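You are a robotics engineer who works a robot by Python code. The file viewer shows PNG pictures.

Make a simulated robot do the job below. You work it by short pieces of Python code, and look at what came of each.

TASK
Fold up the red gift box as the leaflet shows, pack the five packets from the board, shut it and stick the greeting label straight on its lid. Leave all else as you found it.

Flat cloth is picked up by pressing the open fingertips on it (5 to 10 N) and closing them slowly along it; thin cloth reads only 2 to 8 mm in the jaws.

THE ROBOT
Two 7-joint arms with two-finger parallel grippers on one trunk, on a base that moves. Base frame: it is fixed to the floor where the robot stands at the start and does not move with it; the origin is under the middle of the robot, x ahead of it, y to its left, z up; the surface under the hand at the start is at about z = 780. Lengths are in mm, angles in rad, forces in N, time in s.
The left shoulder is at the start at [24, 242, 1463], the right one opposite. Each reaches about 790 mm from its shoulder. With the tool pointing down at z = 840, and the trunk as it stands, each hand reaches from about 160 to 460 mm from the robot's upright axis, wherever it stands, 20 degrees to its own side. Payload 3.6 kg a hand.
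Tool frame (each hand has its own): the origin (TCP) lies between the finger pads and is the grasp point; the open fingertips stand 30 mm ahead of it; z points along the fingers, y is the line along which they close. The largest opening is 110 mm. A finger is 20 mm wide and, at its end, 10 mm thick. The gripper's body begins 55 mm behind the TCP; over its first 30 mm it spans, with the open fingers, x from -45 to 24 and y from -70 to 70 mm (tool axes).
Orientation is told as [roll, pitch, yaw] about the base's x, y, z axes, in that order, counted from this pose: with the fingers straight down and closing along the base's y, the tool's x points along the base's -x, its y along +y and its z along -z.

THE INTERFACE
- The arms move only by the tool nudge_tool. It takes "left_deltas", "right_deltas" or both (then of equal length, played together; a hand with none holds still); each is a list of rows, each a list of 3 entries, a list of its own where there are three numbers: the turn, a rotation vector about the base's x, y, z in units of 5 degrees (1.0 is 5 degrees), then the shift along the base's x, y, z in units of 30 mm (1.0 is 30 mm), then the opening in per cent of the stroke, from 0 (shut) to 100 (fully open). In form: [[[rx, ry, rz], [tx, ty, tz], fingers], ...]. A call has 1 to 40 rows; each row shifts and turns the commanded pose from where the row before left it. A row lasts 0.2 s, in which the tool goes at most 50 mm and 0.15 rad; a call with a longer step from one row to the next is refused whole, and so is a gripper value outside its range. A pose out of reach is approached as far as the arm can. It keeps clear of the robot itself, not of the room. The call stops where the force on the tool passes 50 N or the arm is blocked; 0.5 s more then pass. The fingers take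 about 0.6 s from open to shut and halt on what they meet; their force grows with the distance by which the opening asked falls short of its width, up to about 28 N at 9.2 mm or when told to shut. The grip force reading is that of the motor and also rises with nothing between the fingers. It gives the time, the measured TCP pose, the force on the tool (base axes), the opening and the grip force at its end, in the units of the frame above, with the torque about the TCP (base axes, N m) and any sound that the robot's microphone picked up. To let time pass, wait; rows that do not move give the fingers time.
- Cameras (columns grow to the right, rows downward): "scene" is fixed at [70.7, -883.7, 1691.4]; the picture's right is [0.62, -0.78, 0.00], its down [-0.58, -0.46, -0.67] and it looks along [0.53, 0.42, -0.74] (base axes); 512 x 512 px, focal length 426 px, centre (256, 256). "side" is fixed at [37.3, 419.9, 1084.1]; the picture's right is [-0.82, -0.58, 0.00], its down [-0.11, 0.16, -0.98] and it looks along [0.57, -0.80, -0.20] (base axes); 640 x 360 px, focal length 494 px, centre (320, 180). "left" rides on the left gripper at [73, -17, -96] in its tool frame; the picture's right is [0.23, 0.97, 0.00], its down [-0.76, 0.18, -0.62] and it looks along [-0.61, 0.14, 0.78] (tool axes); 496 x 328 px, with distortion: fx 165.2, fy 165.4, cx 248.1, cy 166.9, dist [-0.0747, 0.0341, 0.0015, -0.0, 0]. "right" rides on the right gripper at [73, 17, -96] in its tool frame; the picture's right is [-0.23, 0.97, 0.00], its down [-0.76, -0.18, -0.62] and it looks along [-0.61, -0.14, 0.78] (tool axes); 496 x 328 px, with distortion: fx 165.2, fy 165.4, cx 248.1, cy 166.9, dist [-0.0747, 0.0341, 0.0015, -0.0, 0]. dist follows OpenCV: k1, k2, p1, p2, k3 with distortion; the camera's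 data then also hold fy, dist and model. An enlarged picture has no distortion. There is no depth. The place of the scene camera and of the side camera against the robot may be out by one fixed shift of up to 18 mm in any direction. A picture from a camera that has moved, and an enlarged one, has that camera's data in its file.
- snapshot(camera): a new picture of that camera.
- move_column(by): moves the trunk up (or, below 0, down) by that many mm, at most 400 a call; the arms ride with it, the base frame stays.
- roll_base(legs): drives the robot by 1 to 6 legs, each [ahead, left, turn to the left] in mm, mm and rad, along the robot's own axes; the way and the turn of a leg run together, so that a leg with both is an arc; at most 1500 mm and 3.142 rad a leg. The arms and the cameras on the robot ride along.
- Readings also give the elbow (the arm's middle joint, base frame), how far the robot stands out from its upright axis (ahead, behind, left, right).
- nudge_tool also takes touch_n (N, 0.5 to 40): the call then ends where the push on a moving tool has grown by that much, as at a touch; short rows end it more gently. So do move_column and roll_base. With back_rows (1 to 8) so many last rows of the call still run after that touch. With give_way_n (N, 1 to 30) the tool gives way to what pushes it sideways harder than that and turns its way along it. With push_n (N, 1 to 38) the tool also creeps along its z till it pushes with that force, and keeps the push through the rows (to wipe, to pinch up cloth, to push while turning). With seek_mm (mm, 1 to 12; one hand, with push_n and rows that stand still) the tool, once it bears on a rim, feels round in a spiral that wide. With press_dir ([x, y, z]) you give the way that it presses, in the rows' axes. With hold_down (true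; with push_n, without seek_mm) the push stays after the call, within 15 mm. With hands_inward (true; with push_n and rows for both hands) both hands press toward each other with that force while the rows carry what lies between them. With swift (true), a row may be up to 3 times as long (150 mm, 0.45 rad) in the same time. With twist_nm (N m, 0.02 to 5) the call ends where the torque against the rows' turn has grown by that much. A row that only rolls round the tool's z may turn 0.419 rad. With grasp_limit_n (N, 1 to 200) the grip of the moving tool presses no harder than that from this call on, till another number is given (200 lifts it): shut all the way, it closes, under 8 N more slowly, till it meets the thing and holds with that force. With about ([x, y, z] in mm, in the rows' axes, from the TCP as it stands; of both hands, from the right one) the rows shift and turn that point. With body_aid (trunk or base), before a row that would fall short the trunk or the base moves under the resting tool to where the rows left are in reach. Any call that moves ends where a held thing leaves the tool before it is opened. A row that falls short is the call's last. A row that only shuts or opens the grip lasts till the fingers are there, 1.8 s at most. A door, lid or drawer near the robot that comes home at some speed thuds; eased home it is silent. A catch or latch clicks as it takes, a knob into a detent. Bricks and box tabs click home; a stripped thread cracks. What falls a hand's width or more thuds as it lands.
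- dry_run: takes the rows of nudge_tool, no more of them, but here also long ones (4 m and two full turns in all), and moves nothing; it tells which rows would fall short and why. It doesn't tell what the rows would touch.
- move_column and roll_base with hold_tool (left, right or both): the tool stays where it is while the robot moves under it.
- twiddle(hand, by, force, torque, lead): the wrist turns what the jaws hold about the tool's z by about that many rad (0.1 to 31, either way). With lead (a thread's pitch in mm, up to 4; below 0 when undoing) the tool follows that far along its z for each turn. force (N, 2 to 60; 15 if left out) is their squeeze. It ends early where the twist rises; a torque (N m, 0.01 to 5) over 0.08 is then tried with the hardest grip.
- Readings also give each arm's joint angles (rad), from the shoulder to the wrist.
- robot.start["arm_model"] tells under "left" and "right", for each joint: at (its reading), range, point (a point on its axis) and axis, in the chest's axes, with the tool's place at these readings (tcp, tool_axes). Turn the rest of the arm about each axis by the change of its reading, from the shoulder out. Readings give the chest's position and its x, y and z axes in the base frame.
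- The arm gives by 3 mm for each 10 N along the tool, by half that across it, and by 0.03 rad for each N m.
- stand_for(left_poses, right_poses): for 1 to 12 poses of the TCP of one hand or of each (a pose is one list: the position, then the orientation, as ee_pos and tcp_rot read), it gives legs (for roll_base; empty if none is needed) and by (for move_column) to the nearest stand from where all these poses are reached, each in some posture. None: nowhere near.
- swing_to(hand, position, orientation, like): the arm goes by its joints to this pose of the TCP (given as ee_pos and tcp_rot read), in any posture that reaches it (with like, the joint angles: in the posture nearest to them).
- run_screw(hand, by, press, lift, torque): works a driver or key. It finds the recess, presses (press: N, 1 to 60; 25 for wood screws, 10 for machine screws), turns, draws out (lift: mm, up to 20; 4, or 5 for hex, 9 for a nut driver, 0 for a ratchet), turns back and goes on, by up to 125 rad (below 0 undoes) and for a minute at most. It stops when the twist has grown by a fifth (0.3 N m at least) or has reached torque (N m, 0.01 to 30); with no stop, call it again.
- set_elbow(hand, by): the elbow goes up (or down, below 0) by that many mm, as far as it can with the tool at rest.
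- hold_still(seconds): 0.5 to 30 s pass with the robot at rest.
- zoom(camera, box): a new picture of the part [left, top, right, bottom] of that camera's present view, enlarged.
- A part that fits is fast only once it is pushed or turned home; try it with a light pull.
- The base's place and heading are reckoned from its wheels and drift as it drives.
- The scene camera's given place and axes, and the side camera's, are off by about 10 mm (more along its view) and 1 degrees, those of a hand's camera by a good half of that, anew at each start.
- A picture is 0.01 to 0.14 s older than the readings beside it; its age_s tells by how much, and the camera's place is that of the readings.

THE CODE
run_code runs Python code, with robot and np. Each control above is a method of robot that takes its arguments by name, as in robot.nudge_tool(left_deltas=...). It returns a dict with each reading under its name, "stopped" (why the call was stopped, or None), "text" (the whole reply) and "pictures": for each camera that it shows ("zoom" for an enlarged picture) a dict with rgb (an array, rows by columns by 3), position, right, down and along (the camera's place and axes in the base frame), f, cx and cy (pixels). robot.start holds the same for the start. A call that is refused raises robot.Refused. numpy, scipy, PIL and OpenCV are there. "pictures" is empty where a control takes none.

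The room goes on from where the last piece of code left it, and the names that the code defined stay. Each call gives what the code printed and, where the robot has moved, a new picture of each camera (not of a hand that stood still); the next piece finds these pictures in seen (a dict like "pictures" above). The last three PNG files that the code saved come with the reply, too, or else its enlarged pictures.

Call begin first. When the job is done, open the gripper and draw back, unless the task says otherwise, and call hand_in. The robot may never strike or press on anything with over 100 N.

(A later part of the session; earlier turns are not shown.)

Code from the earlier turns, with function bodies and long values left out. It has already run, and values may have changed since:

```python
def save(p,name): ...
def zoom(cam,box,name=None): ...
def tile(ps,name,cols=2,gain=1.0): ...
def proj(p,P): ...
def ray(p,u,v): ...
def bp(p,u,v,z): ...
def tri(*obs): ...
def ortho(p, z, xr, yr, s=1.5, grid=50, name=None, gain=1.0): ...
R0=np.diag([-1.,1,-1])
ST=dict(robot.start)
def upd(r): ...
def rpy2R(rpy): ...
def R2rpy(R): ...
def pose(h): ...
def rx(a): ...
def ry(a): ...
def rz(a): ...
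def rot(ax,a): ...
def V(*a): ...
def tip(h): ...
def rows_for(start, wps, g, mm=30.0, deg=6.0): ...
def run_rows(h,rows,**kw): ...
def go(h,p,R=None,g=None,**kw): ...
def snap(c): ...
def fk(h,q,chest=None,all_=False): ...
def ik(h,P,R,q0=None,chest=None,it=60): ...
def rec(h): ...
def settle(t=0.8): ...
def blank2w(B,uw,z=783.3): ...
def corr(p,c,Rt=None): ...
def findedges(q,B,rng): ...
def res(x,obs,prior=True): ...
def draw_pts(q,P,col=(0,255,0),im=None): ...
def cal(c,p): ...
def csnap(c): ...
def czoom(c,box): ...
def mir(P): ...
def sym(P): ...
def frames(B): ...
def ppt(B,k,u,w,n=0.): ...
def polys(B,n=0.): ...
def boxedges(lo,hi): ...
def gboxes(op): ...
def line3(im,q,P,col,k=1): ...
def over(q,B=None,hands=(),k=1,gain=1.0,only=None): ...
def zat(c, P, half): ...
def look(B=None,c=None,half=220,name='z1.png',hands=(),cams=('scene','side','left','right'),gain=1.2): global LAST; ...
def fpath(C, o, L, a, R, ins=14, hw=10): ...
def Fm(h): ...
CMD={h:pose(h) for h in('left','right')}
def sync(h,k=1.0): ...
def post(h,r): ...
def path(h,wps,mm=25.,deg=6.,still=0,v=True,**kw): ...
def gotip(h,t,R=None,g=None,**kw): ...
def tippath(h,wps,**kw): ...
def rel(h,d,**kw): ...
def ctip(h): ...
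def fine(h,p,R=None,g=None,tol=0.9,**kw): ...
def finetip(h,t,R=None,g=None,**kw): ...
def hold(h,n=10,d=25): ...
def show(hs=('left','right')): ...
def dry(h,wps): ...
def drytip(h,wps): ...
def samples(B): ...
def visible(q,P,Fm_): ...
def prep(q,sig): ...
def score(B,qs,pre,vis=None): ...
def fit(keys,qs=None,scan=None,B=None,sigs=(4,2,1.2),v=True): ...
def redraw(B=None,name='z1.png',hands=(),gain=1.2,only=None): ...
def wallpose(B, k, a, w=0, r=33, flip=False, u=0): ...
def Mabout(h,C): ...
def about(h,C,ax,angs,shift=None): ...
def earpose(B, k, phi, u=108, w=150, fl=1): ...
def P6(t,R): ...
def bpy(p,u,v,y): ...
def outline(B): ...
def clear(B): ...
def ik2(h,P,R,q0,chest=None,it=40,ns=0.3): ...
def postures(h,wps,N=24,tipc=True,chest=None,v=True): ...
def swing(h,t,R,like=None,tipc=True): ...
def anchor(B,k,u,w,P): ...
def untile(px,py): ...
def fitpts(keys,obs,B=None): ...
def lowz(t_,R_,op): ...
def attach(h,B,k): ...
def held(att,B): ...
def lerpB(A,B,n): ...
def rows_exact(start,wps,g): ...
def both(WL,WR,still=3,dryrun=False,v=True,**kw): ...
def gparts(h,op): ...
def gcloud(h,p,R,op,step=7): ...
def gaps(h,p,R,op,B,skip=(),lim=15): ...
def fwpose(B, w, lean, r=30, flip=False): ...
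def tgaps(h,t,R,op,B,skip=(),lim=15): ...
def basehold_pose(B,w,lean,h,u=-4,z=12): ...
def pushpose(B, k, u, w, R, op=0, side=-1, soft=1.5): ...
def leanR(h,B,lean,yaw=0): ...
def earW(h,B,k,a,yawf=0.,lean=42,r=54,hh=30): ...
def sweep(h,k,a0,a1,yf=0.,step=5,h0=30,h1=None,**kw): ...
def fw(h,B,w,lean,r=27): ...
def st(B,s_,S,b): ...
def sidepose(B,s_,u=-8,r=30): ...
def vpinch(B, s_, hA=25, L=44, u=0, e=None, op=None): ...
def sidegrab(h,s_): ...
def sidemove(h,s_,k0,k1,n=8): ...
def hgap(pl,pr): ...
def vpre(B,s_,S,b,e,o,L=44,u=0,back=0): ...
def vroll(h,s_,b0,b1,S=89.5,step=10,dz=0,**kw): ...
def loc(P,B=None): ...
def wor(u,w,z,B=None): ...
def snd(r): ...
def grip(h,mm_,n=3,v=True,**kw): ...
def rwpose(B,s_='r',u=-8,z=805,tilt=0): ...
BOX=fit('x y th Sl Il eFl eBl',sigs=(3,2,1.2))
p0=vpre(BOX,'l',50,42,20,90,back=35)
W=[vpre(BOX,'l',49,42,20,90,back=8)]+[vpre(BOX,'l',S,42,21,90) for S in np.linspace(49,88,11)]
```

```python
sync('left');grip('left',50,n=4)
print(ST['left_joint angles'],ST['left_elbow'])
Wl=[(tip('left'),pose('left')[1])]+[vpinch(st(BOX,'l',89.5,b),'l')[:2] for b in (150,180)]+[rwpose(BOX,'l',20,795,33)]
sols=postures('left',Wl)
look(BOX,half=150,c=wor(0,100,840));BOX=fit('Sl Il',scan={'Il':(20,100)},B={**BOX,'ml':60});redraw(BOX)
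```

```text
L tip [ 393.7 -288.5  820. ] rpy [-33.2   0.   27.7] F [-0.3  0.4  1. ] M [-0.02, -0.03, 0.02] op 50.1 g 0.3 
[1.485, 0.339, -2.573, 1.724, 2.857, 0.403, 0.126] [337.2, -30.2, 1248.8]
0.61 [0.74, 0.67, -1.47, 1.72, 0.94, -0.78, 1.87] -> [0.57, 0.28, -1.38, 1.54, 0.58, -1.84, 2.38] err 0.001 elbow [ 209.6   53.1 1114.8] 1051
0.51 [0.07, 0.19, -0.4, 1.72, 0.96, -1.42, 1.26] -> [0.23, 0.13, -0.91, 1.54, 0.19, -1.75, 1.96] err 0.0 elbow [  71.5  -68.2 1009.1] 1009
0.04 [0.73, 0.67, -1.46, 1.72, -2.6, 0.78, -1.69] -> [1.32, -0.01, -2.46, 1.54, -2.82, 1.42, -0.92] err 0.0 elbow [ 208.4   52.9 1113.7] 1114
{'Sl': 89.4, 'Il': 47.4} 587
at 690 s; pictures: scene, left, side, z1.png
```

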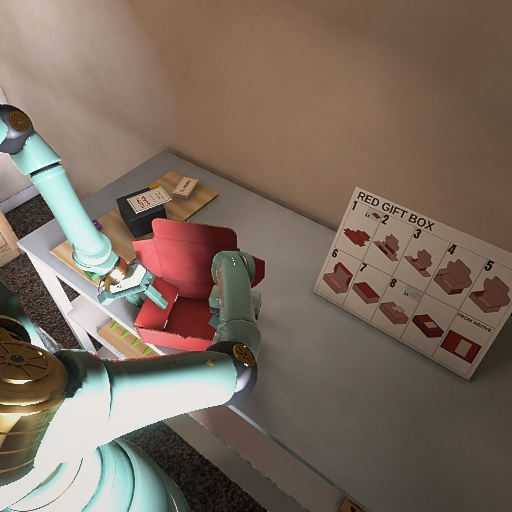

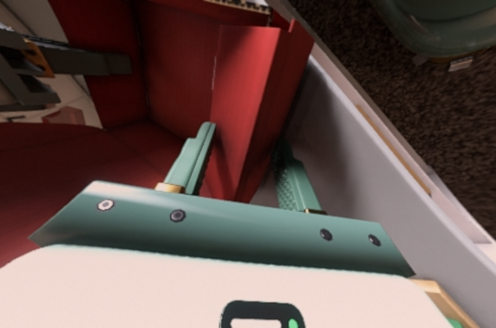

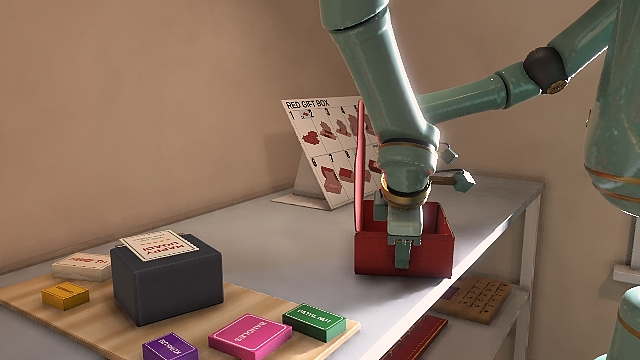

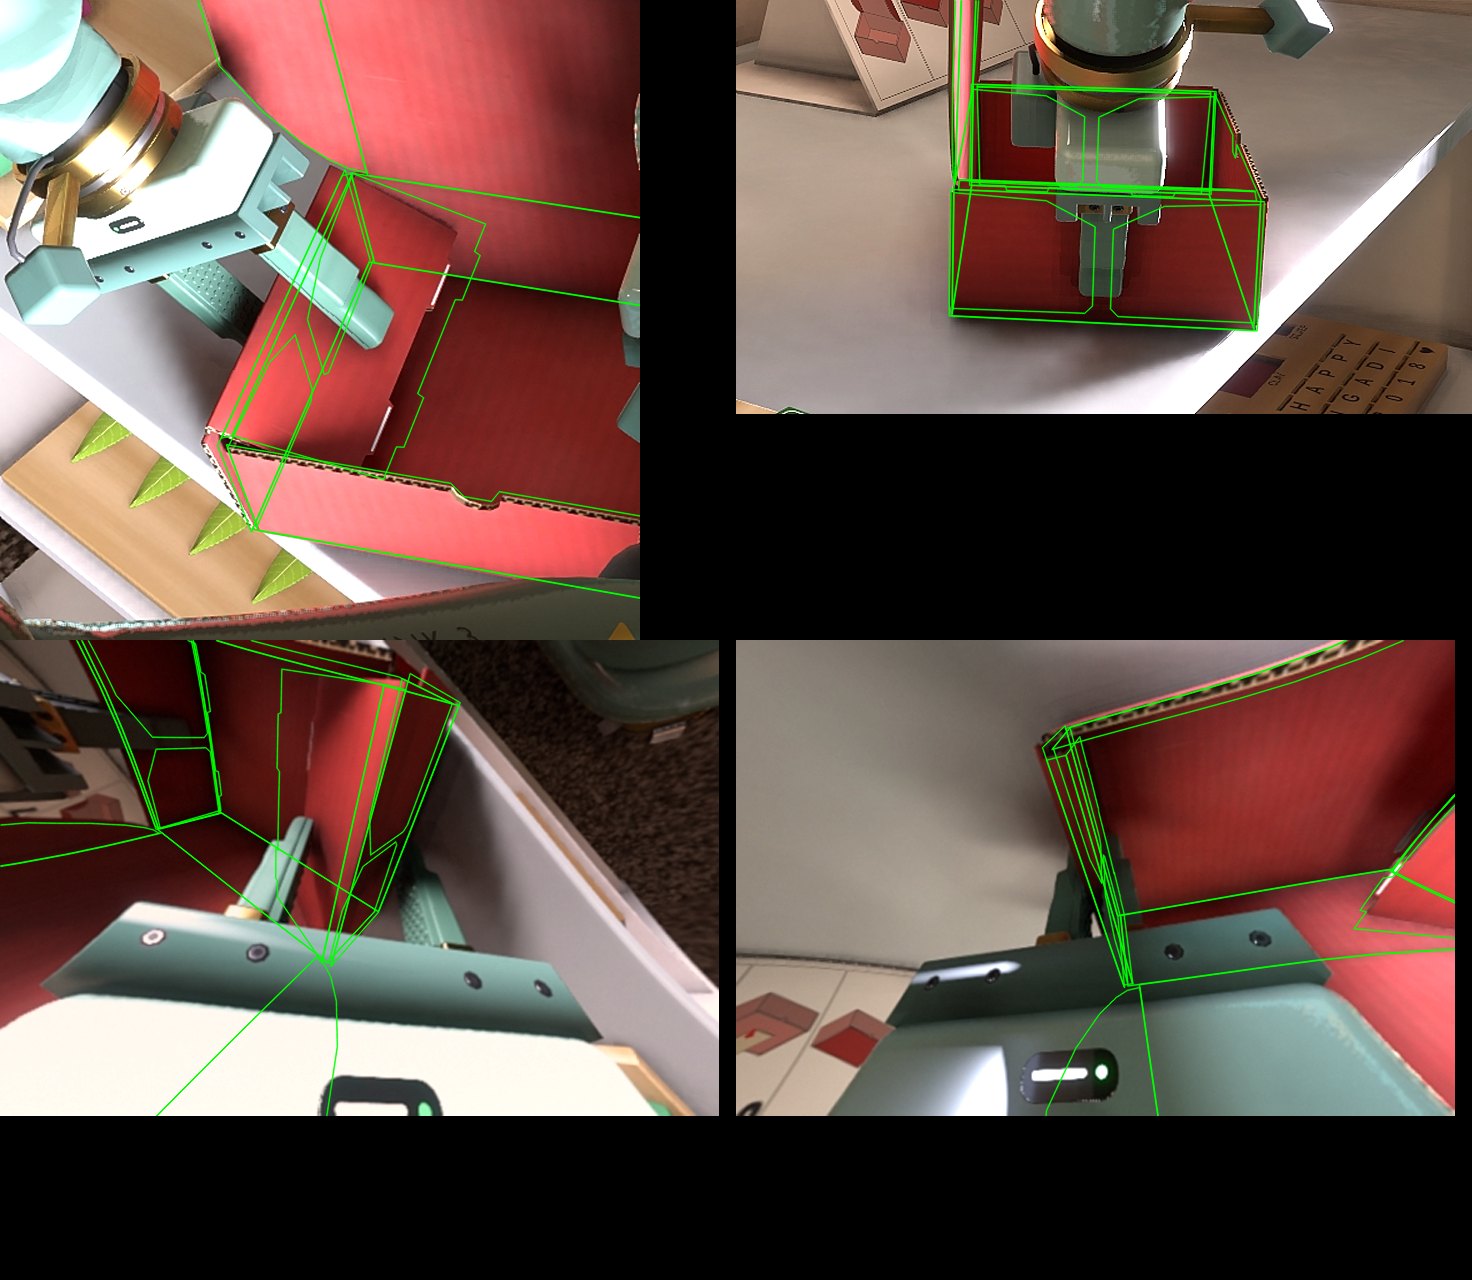

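```python
R_=CMD['left'][1];t_=ctip('left');out=rz(BOX['th'])@V(0,1,0)
Ra=rot(rz(BOX['th'])@V(1,0,0),-12)@R_
print(np.degrees(R2rpy(Ra)))
tippath('left',[(t_-10*R_[:,2]+5*out,R_,60),(t_-25*R_[:,2]+12*out,Ra,72),(t_-50*R_[:,2]+25*out,Ra,80),(t_-110*R_[:,2]+50*out,Ra,80)],mm=8,still=3)
tf=t_-150*R_[:,2]+80*out
gotip('left',tf,Ra,v=False)
Wl=[(tf,Ra)]+[vpinch(st(BOX,'l',S,b),'l')[:2] for S,b in ((60,100),(89,100),(89,150),(89,180))]+[rwpose(BOX,'l',20,795,33)]
sols=postures('left',Wl);print(tf,ST['left_joint angles'])
look(BOX,half=170,c=wor(0,100,840));BOX=fit('Sl Il',scan={'Sl':(40,90),'Il':(20,100)},B={**BOX,'ml':45,'Sl':60,'Il':50});BOX=fit('x y th Sl Il',sigs=(3,2,1.2));redraw(BOX)
```

```text
[-43.7   0.3  27.7]
L tip [ 344.  -192.1  914.5] rpy [-45.2   0.3  27.7] F [-0.6  1.4  0.2] M [-0.03, 0.01, -0.01] op 88.0 g 0.0 
SHORT ['left hand out of reach, approached as far as the arm can: row 3 (row 3: joint 3, 5 at its end (1 is at the shoulder); short by 18.0 mm and 0.0 rad)']
0.27 [-0.32, 0.48, 0.14, 2.24, 1.59, -1.61, 1.18] -> [0.22, 0.12, -0.89, 1.54, 0.17, -1.74, 1.94] err 0.0 elbow [ -33.1   32.1 1051.3] 1006
0.27 [0.91, 1.4, -1.66, 2.24, 1.17, -0.35, 1.46] -> [0.54, 0.27, -1.35, 1.54, 0.55, -1.84, 2.36] err 0.0 elbow [ 101.9  185.7 1261. ] 1048
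0.27 [-0.18, 1.21, -0.41, 2.24, 1.41, -0.72, 1.25] -> [0.34, 0.2, -1.07, 1.54, 0.33, -1.8, 2.12] err 0.001 elbow [  39.2  170.8 1192.2] 1023
0.27 [0.25, 1.36, -0.94, 2.24, 1.31, -0.49, 1.33] -> [0.39, 0.22, -1.14, 1.54, 0.39, -1.82, 2.18] err 0.001 elbow [  75.8  183.7 1234.6] 1028
0.04 [0.76, 1.4, -1.5, 2.24, -2.13, 0.38, -1.91] -> [1.32, -0.01, -2.46, 1.54, -2.82, 1.42, -0.92] err 0.0 elbow [  96.7  185.7 1255.9] 1098
[ 318.4 -144.3  946. ] [1.677, 1.185, -2.578, 2.206, 2.786, 0.175, -0.281]
{'Sl': 64.7, 'Il': 52.5} 896
{'x': 438.1, 'y': -375.1, 'th': 27.3, 'Sl': 66.4, 'Il': 51.8} 938
at 696 s; pictures: scene, left, side, z1.png
```

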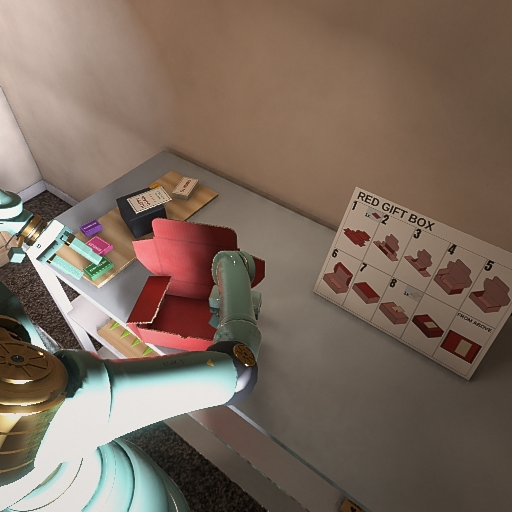

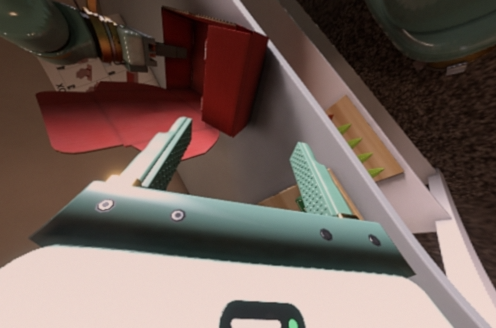

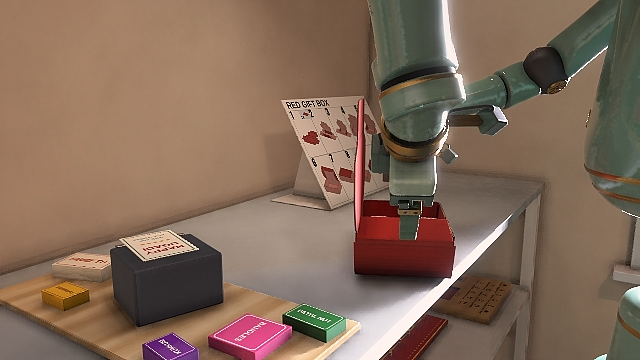

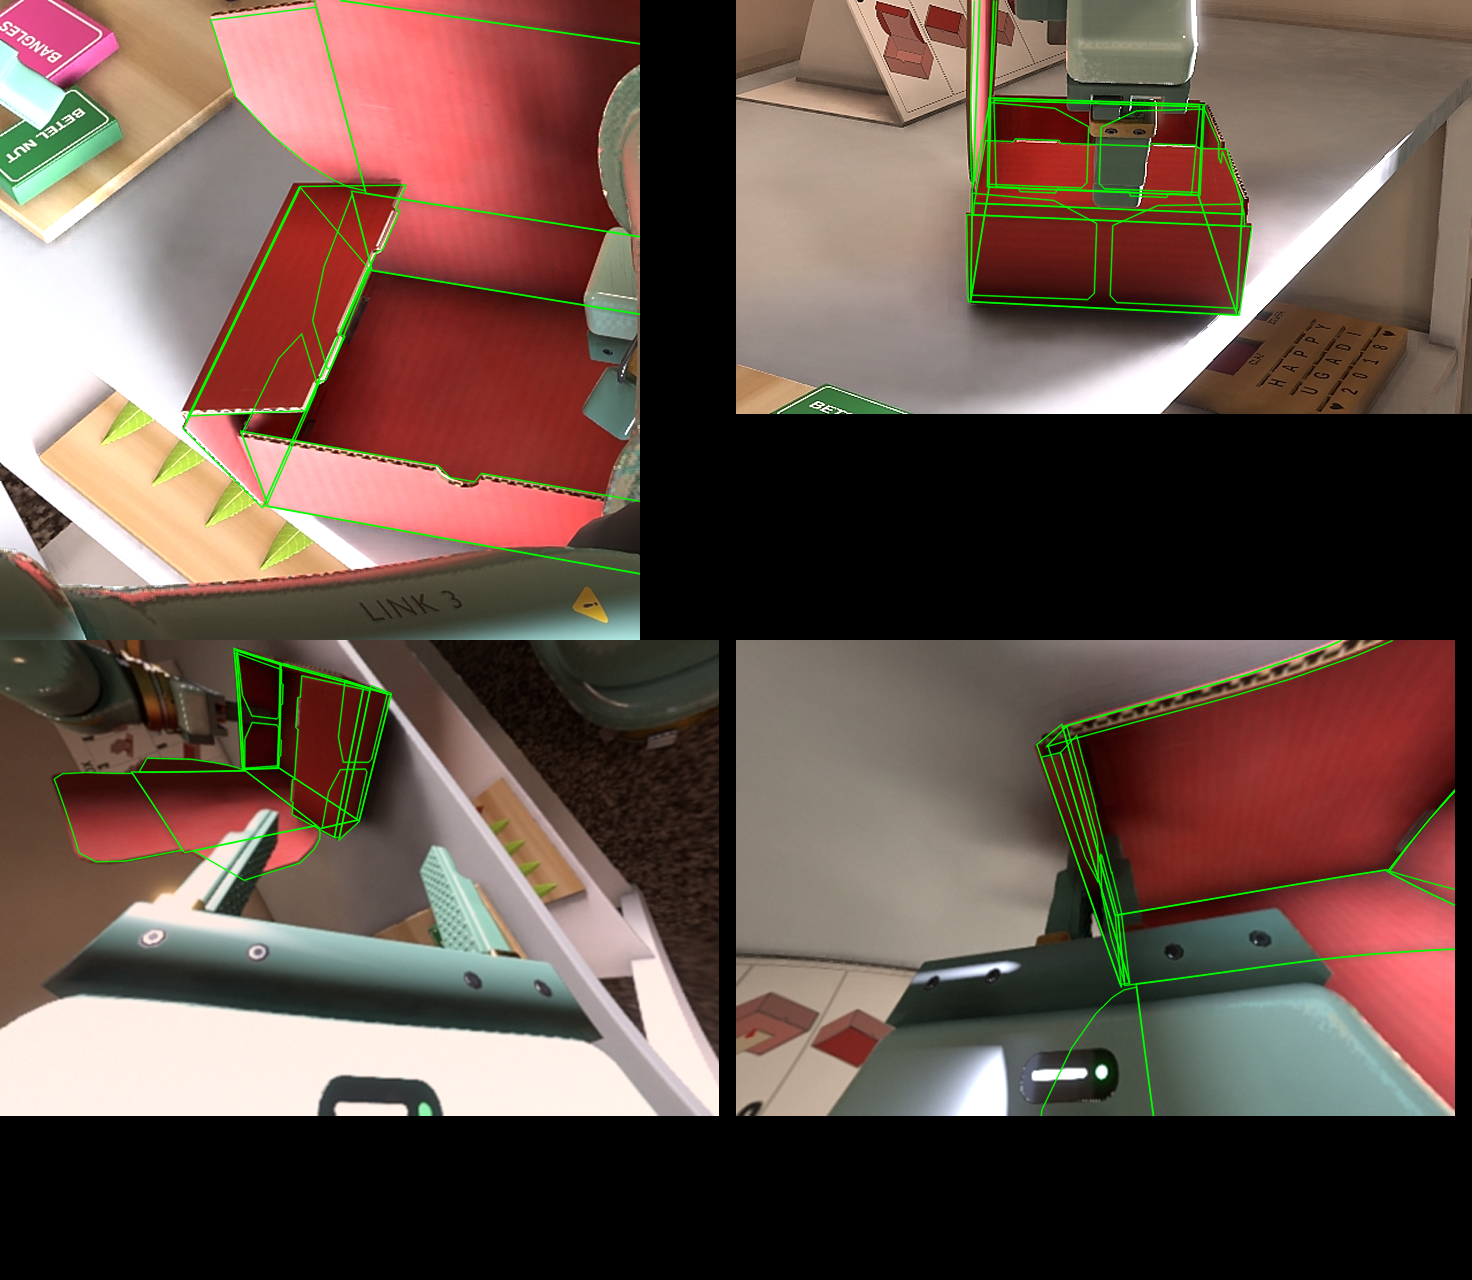

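```python
swing('left',tf+[-10,10,10],Ra,like=[0.5,1.38,-1.2,2.24,1.25,-0.45,1.4])
b_=BOX['ml']+BOX['Il'];S_=BOX['Sl']
def vp(S,b,extra=0,back=0,s_='l',**kw):
    t_,R_,o_=vpinch(st(BOX,s_,S,b),s_,**kw);return t_-back*R_[:,2],R_,min(100,(o_+extra)/1.1)
Wl=[vp(S_,b_,20,70),vp(S_,b_,16,0),vp(S_,b_,2)]+[vp(S,b_) for S in np.linspace(S_,89,5)]+[vp(89.5,b) for b in (110,130,150,165,180)]+[rwpose(BOX,'l',20,795,33)]
for w in Wl[:4]: print(w[0],np.degrees(R2rpy(w[1])),w[2]*1.1,tgaps('left',w[0],w[1],w[2]*1.1,BOX))
print(drytip('left',Wl))
```

```text
L tip [ 308.4 -134.1  955.7] rpy [-43.8   0.2  27.4] F [-0.2 -0.7 -0.2] M [0.02, -0.01, 0.02] op 88.0 g 0.1 
[0.586, 1.461, -1.318, 2.271, 1.311, -0.377, 1.307] [79.3, 189.0, 1266.2]
[ 357.7 -219.6  863.9] [-65.4  -0.   27.3] 87.57120519449441 []
[ 386.9 -276.1  834.7] [-65.4  -0.   27.3] 83.57120519449441 [(6, 'f1', 'Sl'), (6, 'f2', 'Il'), (8, 'f1', 'table')]
[ 386.9 -276.1  834.7] [-65.4  -0.   27.3] 69.57120519449441 [(0, 'f2', 'Il'), (1, 'f1', 'Sl'), (13, 'f1', 'eFl'), (14, 'f1', 'table')]
[ 386.9 -276.1  834.7] [-65.4  -0.   27.3] 67.57120519449441 [(0, 'f1', 'Sl'), (0, 'f2', 'Il'), (12, 'f1', 'eFl'), (15, 'f1', 'eBl'), (15, 'f1', 'table')]
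left hand would fall short: row 10, 11, 12, 13, 14 (row 10: joint 3, 5 at its end (1 is at the shoulder); short by 3.0 mm and 0.14 rad; another posture of the arm reaches the last pose; with body_aid the robot looks for a place from which the rows are in reach)
at 699 s; pictures: scene, left, side
```

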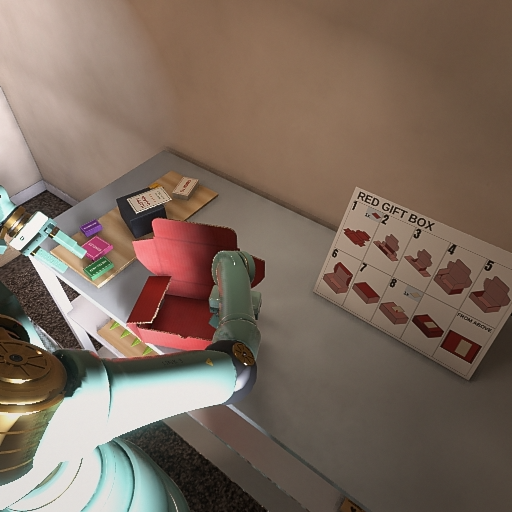

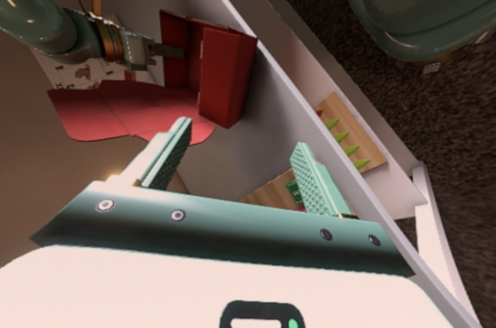

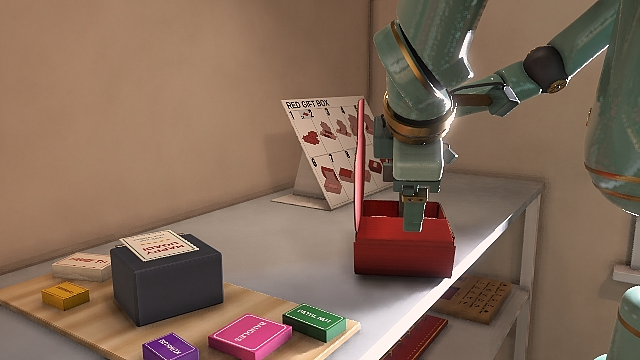

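```python
for hA,L in((35,50),(42,50),(42,58),(50,58)):
    kw=dict(hA=hA,L=L)
    Wl=[vp(S_,b_,20,70,**kw),vp(S_,b_,16,0,**kw),vp(S_,b_,2,**kw)]+[vp(S,b_,**kw) for S in np.linspace(S_,89,5)]+[vp(89.5,110,**kw)]+[vp(89.5,b) for b in (130,150,165,180)]+[rwpose(BOX,'l',20,795,33)]
    print(hA,L,[round(np.degrees(R2rpy(w[1]))[0]) for w in Wl],round(Wl[2][2]*1.1),tgaps('left',*Wl[1][:2],Wl[1][2]*1.1,BOX),drytip('left',Wl)[:120])
```

```text
35 50 [-55, -55, -55, -55, -49, -44, -38, -32, -23, -26, -16, -9, -2, 0] 68 [(5, 'f2', 'Il'), (7, 'f1', 'Sl')] every row is in reach
42 50 [-49, -49, -49, -49, -44, -38, -32, -27, -16, -26, -16, -9, -2, 0] 65 [(4, 'f2', 'Il'), (7, 'f1', 'Sl')] every row is in reach
42 58 [-46, -46, -46, -46, -40, -35, -29, -23, -12, -26, -16, -9, -2, 0] 72 [(4, 'f2', 'Il'), (7, 'f1', 'Sl')] every row is in reach
50 58 [-40, -40, -40, -40, -34, -28, -23, -17, -5, -26, -16, -9, -2, 0] 69 [(3, 'f2', 'Il'), (8, 'f1', 'Sl'), (13, 'f1', 'ml')] every row is in reach
at 699 s; pictures: scene, side
```

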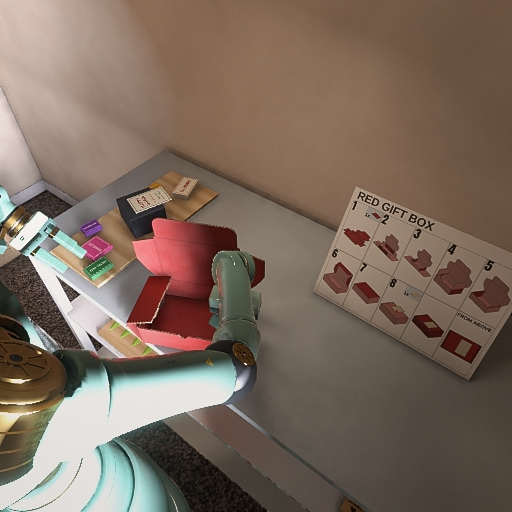

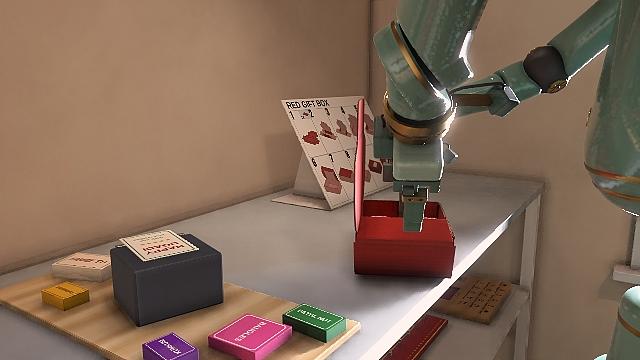

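```python
kw=dict(hA=42,L=48)
w=vp(S_,b_,20,70,**kw);gotip('left',*w,still=2,v=False)
w=vp(S_,b_,16,0,**kw);gotip('left',*w,mm=12,still=2)
tippath('left',[vp(S_,b_,8,**kw)]*2+[vp(S_,b_,1,**kw)]*2+[vp(S,b_,**kw) for S in np.linspace(S_,89,8)],mm=8,still=3)
BOX.update(st(BOX,'l',89,b_));print(ST['left_joint angles'])
ok=True
for b0,b1,hA,L in((b_,107,38,47),(107,118,32,45),(118,135,25,44),(135,155,25,44),(155,165,25,44),(165,172,25,44)):
    f_=vroll('left','l',b0,b1,step=7,hA=hA,L=L)
    if f_>8 or ST['left_grip_force']>8 or np.linalg.norm(ctip('left')-vp(89.5,b1,hA=hA,L=L)[0])>3: ok=False;print('break');break
look(BOX,half=150,c=wor(0,100,840))
```

```text
L tip [ 385.8 -275.2  842.5] rpy [-50.3   0.1  27.3] F [-0.5  0.2 -0.4] M [-0.03, 0.0, 0.01] op 77.2 g 0.0 
L tip [ 397.8 -295.4  837.8] rpy [-28.   -0.1  27.6] F [-0.7  0.7  0. ] M [0.0, 0.03, 0.01] op 61.1 g 0.4 
[0.614, 0.599, -1.216, 1.765, 1.051, -1.126, 1.85]
107 op 57.0 asked 57.1 g 0.2 [0.3 0.3 1.4] [-0.04, -0.01, -0.02] other [ 0.2 -0.7 -0.5] None
118 op 52.6 asked 52.1 g 0.9 [-0.8  0.6  0.7] [0.01, 0.0, 0.02] other [ 0.3 -0.3  0.2] None
135 op 43.4 asked 43.3 g 1.9 [-0.5  0.7  0.8] [-0.02, 0.05, 0.0] other [ 1.2 -0.4  0. ] None
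155 op 29.6 asked 28.8 g 1.1 [ 0.2 -2.3  0.7] [-0.08, -0.02, 0.01] other [-0.8  2.1  0.1] None
165 op 21.6 asked 21.3 g 0.6 [ 0.2 -2.3  1.7] [-0.04, -0.02, 0.02] other [0.  2.  0.4] None
172 op 17.2 asked 16.0 g 3.5 [ 0.9 -3.6  1.7] [-0.09, -0.01, 0.02] other [-1.2  3.3  0.2] None
at 714 s; pictures: scene, left, side, z1.png
```

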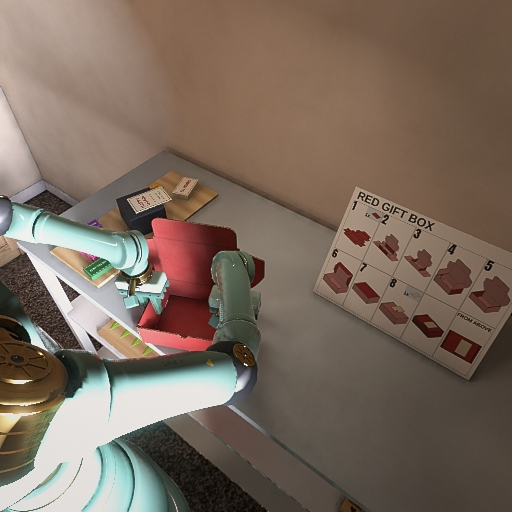

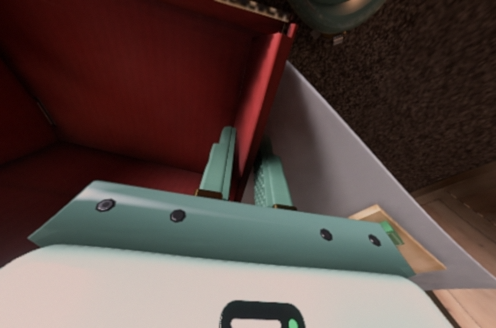

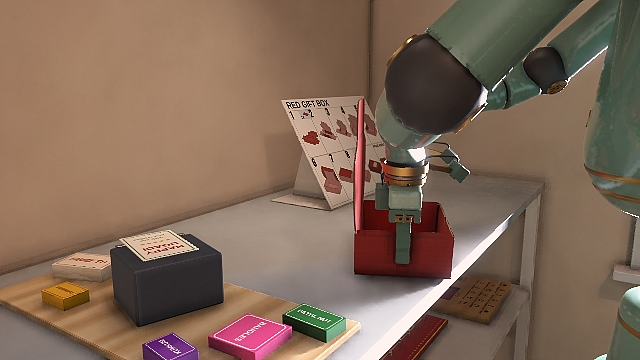

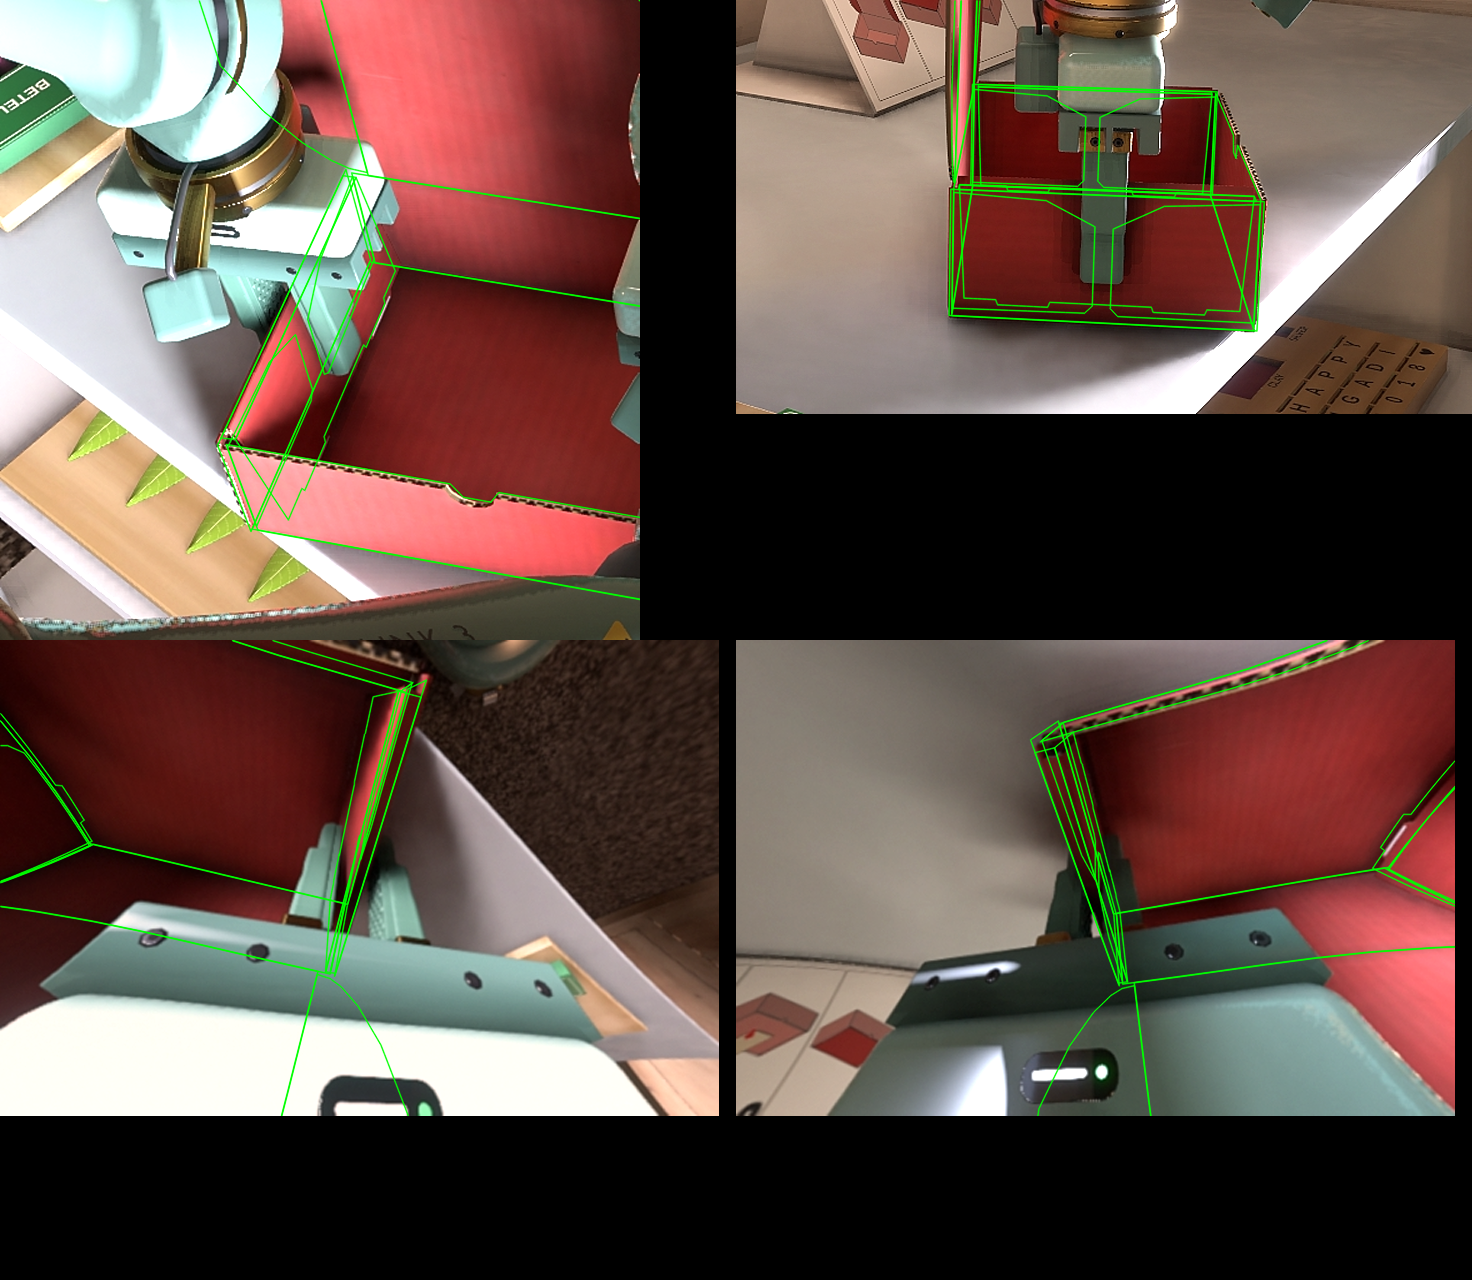

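```python
print(loc(tip('right')),loc(tip('left')))
wl=loc(tip('right'))[1]+221.0
Rb=rz(BOX['th'])
def LW(u,z,tilt,g): return (wor(u,wl,z),Rb@ry(-tilt)@R0,g/1.1)
tippath('left',[LW(0,808,0,19),LW(0,808,0,19),LW(10,808,0,19),LW(15,809,16,19),LW(20,808,33,19)],mm=8,deg=4,still=3)
print(ST['left_joint angles'])
grip('left',14,n=3)
r=rel('left',[0,0,-16],touch_n=4,mm=2)
for i in range(9):
    r=rel('left',[0,0,-1.5],still=3)
    if Fm('left')[2]>16 or 'click' in r['text']: break
for g in (11,10,9):
    r=grip('left',g,n=4)
    if 'click' in r['text']: break
show('right')
tile([zat('left',wor(-76,110,850),25),zat('scene',wor(-40,110,840),90)],'z1.png',gain=1.5)
```

```text
[  -7.5 -110.5  804.4] [  0.1 106.2 808.8]
L tip [ 405.4 -269.5  808.4] rpy [ -0.6 -32.9  27.6] F [ 0.1 -5.4  1.5] M [-0.13, 0.0, -0.04] op 19.8 g 2.1 
[0.702, 0.3, -1.538, 1.599, 0.721, -1.881, 2.52]
L tip [ 405.4 -269.7  808.4] rpy [ -0.5 -32.7  27.3] F [-0.1 -5.1  0.1] M [-0.14, -0.03, -0.07] op 14.4 g 2.1 
L tip [ 405.8 -270.4  808.4] rpy [ -0.6 -32.7  27.3] F [ 0.1 -2.3  0. ] M [-0.04, -0.01, -0.03] op 14.5 g 2.3 STOP: stopped in row 1 (left hand): the held thing left the tool; the comman
L tip [ 405.5 -270.3  808.1] rpy [ -0.6 -32.7  27.3] F [-0.4 -2.8  0.5] M [-0.1, -0.02, -0.01] op 14.4 g 1.8 
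L tip [ 407.  -271.2  806.4] rpy [ -0.6 -32.7  27.4] F [ 0.6 -3.3  2.7] M [-0.1, -0.06, -0.02] op 14.0 g 1.6 
L tip [ 404.8 -269.8  804.5] rpy [ -0.6 -32.7  27.4] F [ 0.4 -2.7  1.8] M [-0.09, -0.08, -0.06] op 13.9 g 1.7 
L tip [ 405.6 -272.   802.4] rpy [ -0.5 -32.7  27.3] F [ 0.2 -0.7  0.6] M [-0.02, 0.0, -0.02] op 13.9 g 1.6 
L tip [ 405.8 -270.1  801.6] rpy [ -0.5 -32.8  27.3] F [ 0.3 -0.9  2.5] M [-0.02, -0.02, 0.03] op 14.0 g 2.0 
L tip [ 405.5 -270.6  800.3] rpy [ -0.5 -32.7  27.3] F [ 0.2 -0.7  1.7] M [-0.04, -0.02, 0.01] op 13.9 g 1.3 
L tip [ 406.2 -270.3  800. ] rpy [ -0.5 -32.7  27.3] F [ 1.4 -0.5  0.8] M [-0.01, 0.0, 0.0] op 13.9 g 1.5 
L tip [ 405.6 -271.3  797. ] rpy [ -0.3 -32.7  27.4] F [ 0.5 -1.2  2.4] M [0.0, 0.0, 0.05] op 13.9 g 1.7 
L tip [ 404.6 -270.4  795.5] rpy [ -0.4 -32.5  27.3] F [ 0.5 -1.4  1.7] M [-0.04, 0.04, 0.01] op 14.1 g 1.1 
L tip [ 404.7 -270.1  795.3] rpy [ -0.3 -32.4  27.3] F [-0.7 -0.1  0.6] M [0.03, 0.04, 0.07] op 12.2 g 3.3 
L tip [ 404.3 -269.7  795.4] rpy [ -0.1 -32.7  27.3] F [ 0.4  1.  -0.1] M [0.06, -0.02, 0.02] op 10.7 g 4.5 STOP: stopped in row 4 (left hand): the held thing left the tool; the comman
L tip [ 405.2 -268.8  794.8] rpy [ -0.1 -32.7  27.3] F [-1.6  1.3  1.1] M [0.0, 0.05, 0.03] op 10.8 g 3.5 
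R tip [ 484.1 -476.4  805. ] rpy [-0.2 -0.1 27.3] F [ 1.3 -0.8  2.4] M [-0.18, 0.12, -0.01] op 8.4 g 28.1
at 731 s; pictures: scene, left, side, z1.png
```

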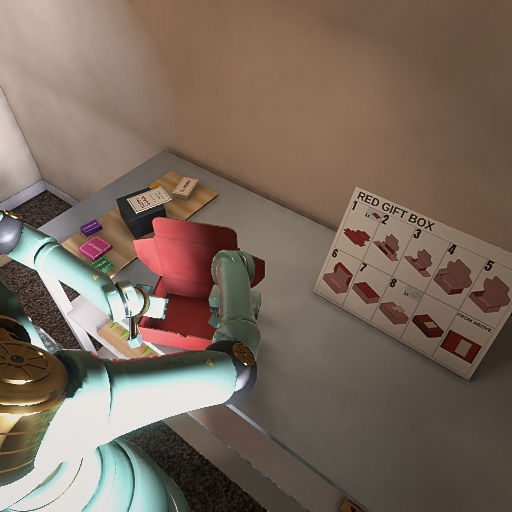

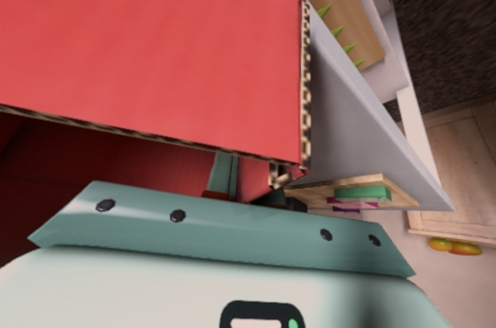

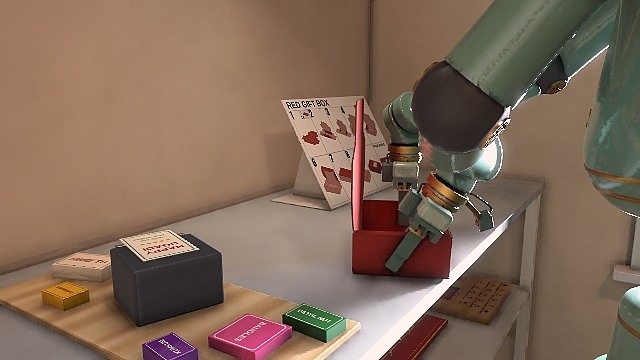

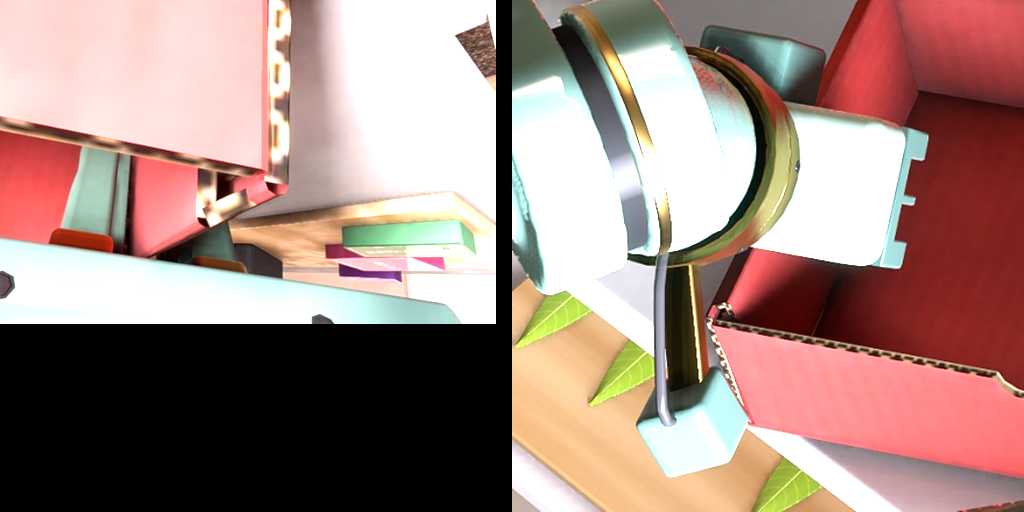

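```python
grip('left',13.8,n=4)
for i in range(10):
    r=rel('left',[0,0,-1.5],still=3)
    if Fm('left')[2]>16 or 'click' in r['text'] or tip('left')[2]<789.6: break
for g in (11,10,9):
    r=grip('left',g,n=4)
    if 'click' in r['text'] or r['stopped']: break
show('right')
tile([zat('left',wor(-76,110,850),25),zat('scene',wor(-40,110,840),90)],'z1.png',gain=1.1)
```

```text
L tip [ 405.5 -269.2  794.8] rpy [ -0.1 -32.7  27.3] F [-0.1 -1.6  2.1] M [-0.04, 0.03, -0.03] op 14.0 g 0.3 
L tip [ 405.  -270.1  795.5] rpy [ -0.2 -32.5  27.3] F [ 0.4 -0.2  3.1] M [-0.08, 0.08, 0.01] op 14.0 g 0.7 
L tip [ 405.  -270.3  793.4] rpy [ -0.3 -32.3  27.3] F [ 0.6 -2.7  4.8] M [-0.1, 0.14, 0.06] op 14.0 g 0.5 
L tip [ 404.8 -269.8  793.1] rpy [ -0.4 -32.1  27.3] F [ 1.1 -1.4  8.2] M [-0.19, 0.28, 0.07] op 13.9 g 0.0 
L tip [ 404.7 -270.8  792.4] rpy [ -0.4 -31.8  27.4] F [ 0.1 -0.9  9.5] M [-0.23, 0.42, -0.02] op 13.9 g 0.5 
L tip [ 404.8 -271.   791.9] rpy [ -0.3 -31.7  27.4] F [-0.1 -0.9 11.5] M [-0.24, 0.56, 0.01] op 14.0 g 0.5 
L tip [ 404.  -270.8  790.6] rpy [ -0.3 -31.6  27.3] F [-0.6  0.6 15.4] M [-0.27, 0.62, 0.07] op 13.9 g 1.4 
L tip [ 405.3 -270.8  790.6] rpy [ -0.3 -31.5  27.4] F [-2.2  2.1 17.2] M [-0.32, 0.74, 0.06] op 14.0 g 0.9 
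L tip [ 405.1 -270.7  790.4] rpy [ -0.2 -31.3  27.6] F [-1.5  1.4 18.4] M [-0.25, 0.58, 0.13] op 13.2 g 6.1 
L tip [ 404.8 -270.4  790.4] rpy [ -0.6 -31.2  27.9] F [-0.8  1.7 15.7] M [-0.2, 0.55, 0.17] op 12.4 g 6.8 
L tip [ 403.5 -270.5  790.6] rpy [ -0.3 -31.2  27.6] F [-0.4  1.9 16.8] M [-0.37, 0.88, 0.26] op 12.2 g 9.1 
R tip [ 483.1 -475.3  804.9] rpy [-0.2 -0.1 27.3] F [-0.3 -1.6  0.6] M [-0.03, -0.01, -0.05] op 8.4 g 27.9
at 742 s; pictures: scene, left, side, z1.png
```

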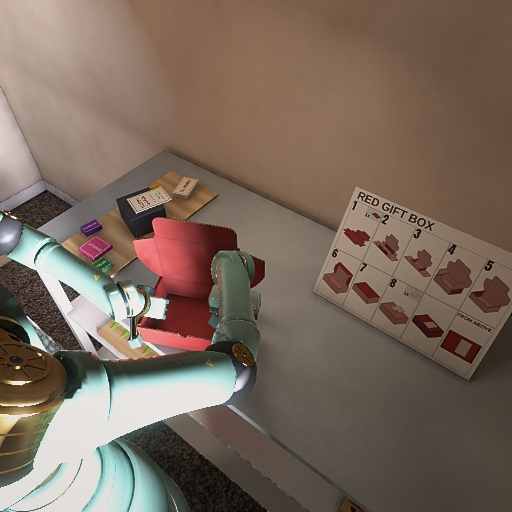

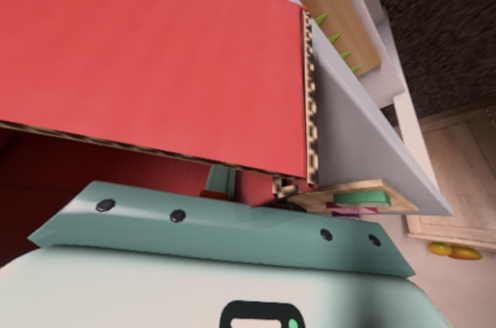

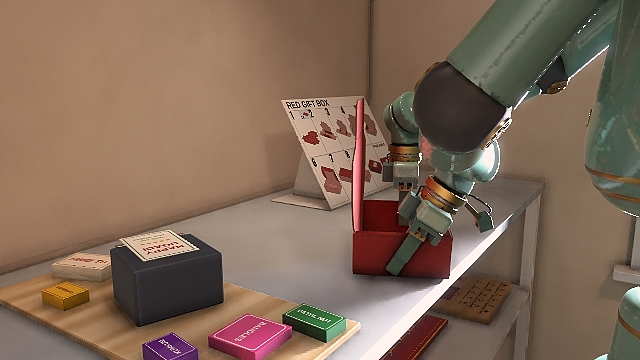

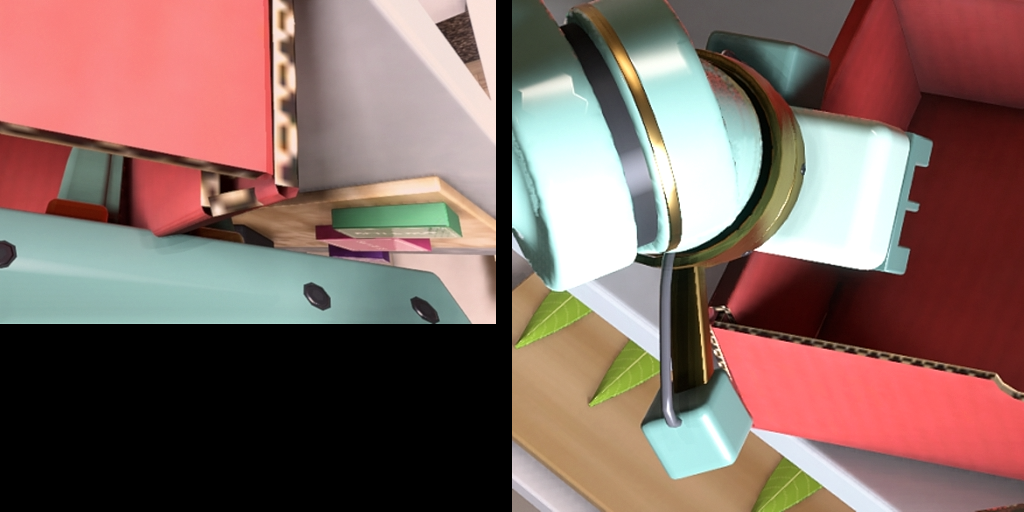

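```python
for g in (7.5,6,4.5,3,0):
    r=grip('left',g,n=4)
    if 'click' in r['text'] or r['stopped']: break
show('right')
tile([zat('left',wor(-76,110,850),25),zat('scene',wor(-40,110,840),90)],'z1.png',gain=1.1)
```

```text
L tip [ 403.4 -270.4  790.6] rpy [ -0.2 -31.2  27.6] F [-1.   3.5 16.3] M [-0.25, 0.64, 0.28] op 11.6 g 11.6 
L tip [ 402.5 -270.2  790.9] rpy [ -0.4 -31.3  27.7] F [-2.2  4.1 18.1] M [-0.17, 0.69, 0.28] op 10.3 g 14.1 
L tip [ 402.4 -269.9  790.9] rpy [ -0.2 -31.4  27.6] F [-1.9  4.5 17.8] M [-0.38, 0.86, 0.31] op 10.0 g 15.4 
L tip [ 402.3 -269.8  790.8] rpy [  0.2 -31.2  27.1] F [-4.3  5.1 18.3] M [-0.04, 0.49, -0.15] op 9.0 g 18.9 
L tip [ 402.3 -269.8  790.8] rpy [  0.1 -31.2  27.4] F [-2.8  6.1 18.1] M [-0.12, 0.73, 0.07] op 9.0 g 18.6 
R tip [ 482.8 -475.7  805.2] rpy [-0.2 -0.1 27.3] F [ 0.4 -1.4  0. ] M [-0.08, 0.0, -0.08] op 8.4 g 28.1
at 747 s; pictures: scene, left, side, z1.png
```

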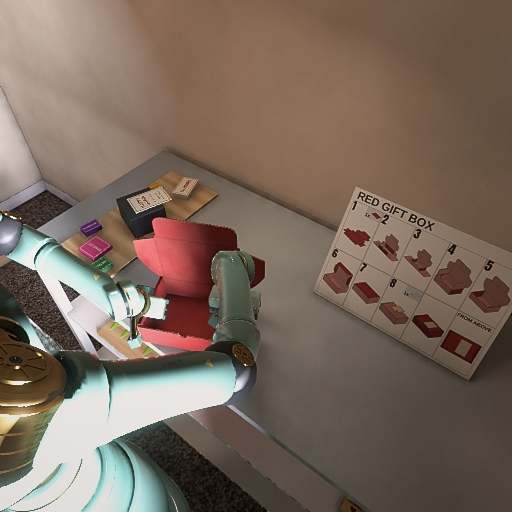

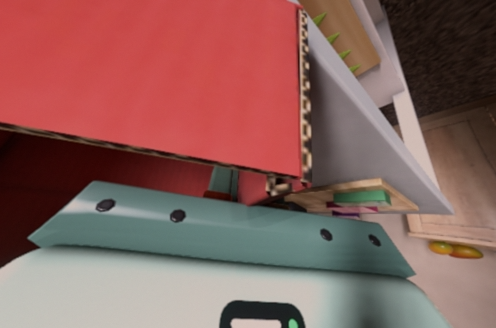

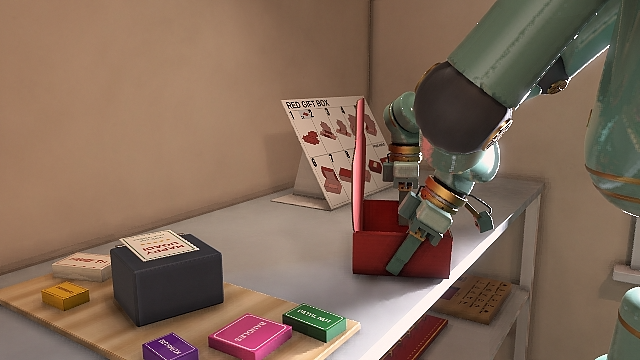

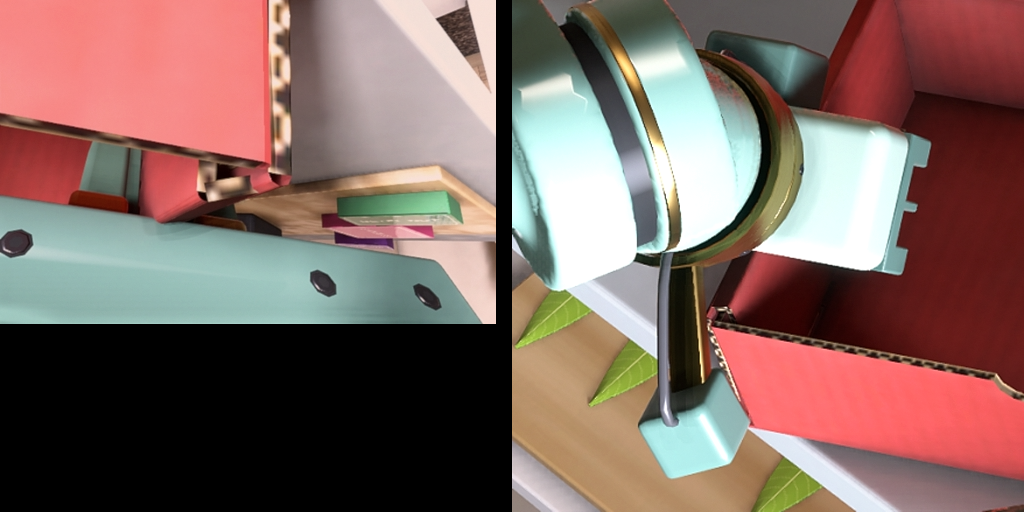

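```python
tile([zat('right',wor(41,107,784),30),zat('scene',wor(-30,107,784),45),zat('side',wor(0,114,790),70),zat('left',wor(-76,110,850),15)],'z1.png',gain=2.0)
```

```text
at 747 s; pictures: z1.png
```

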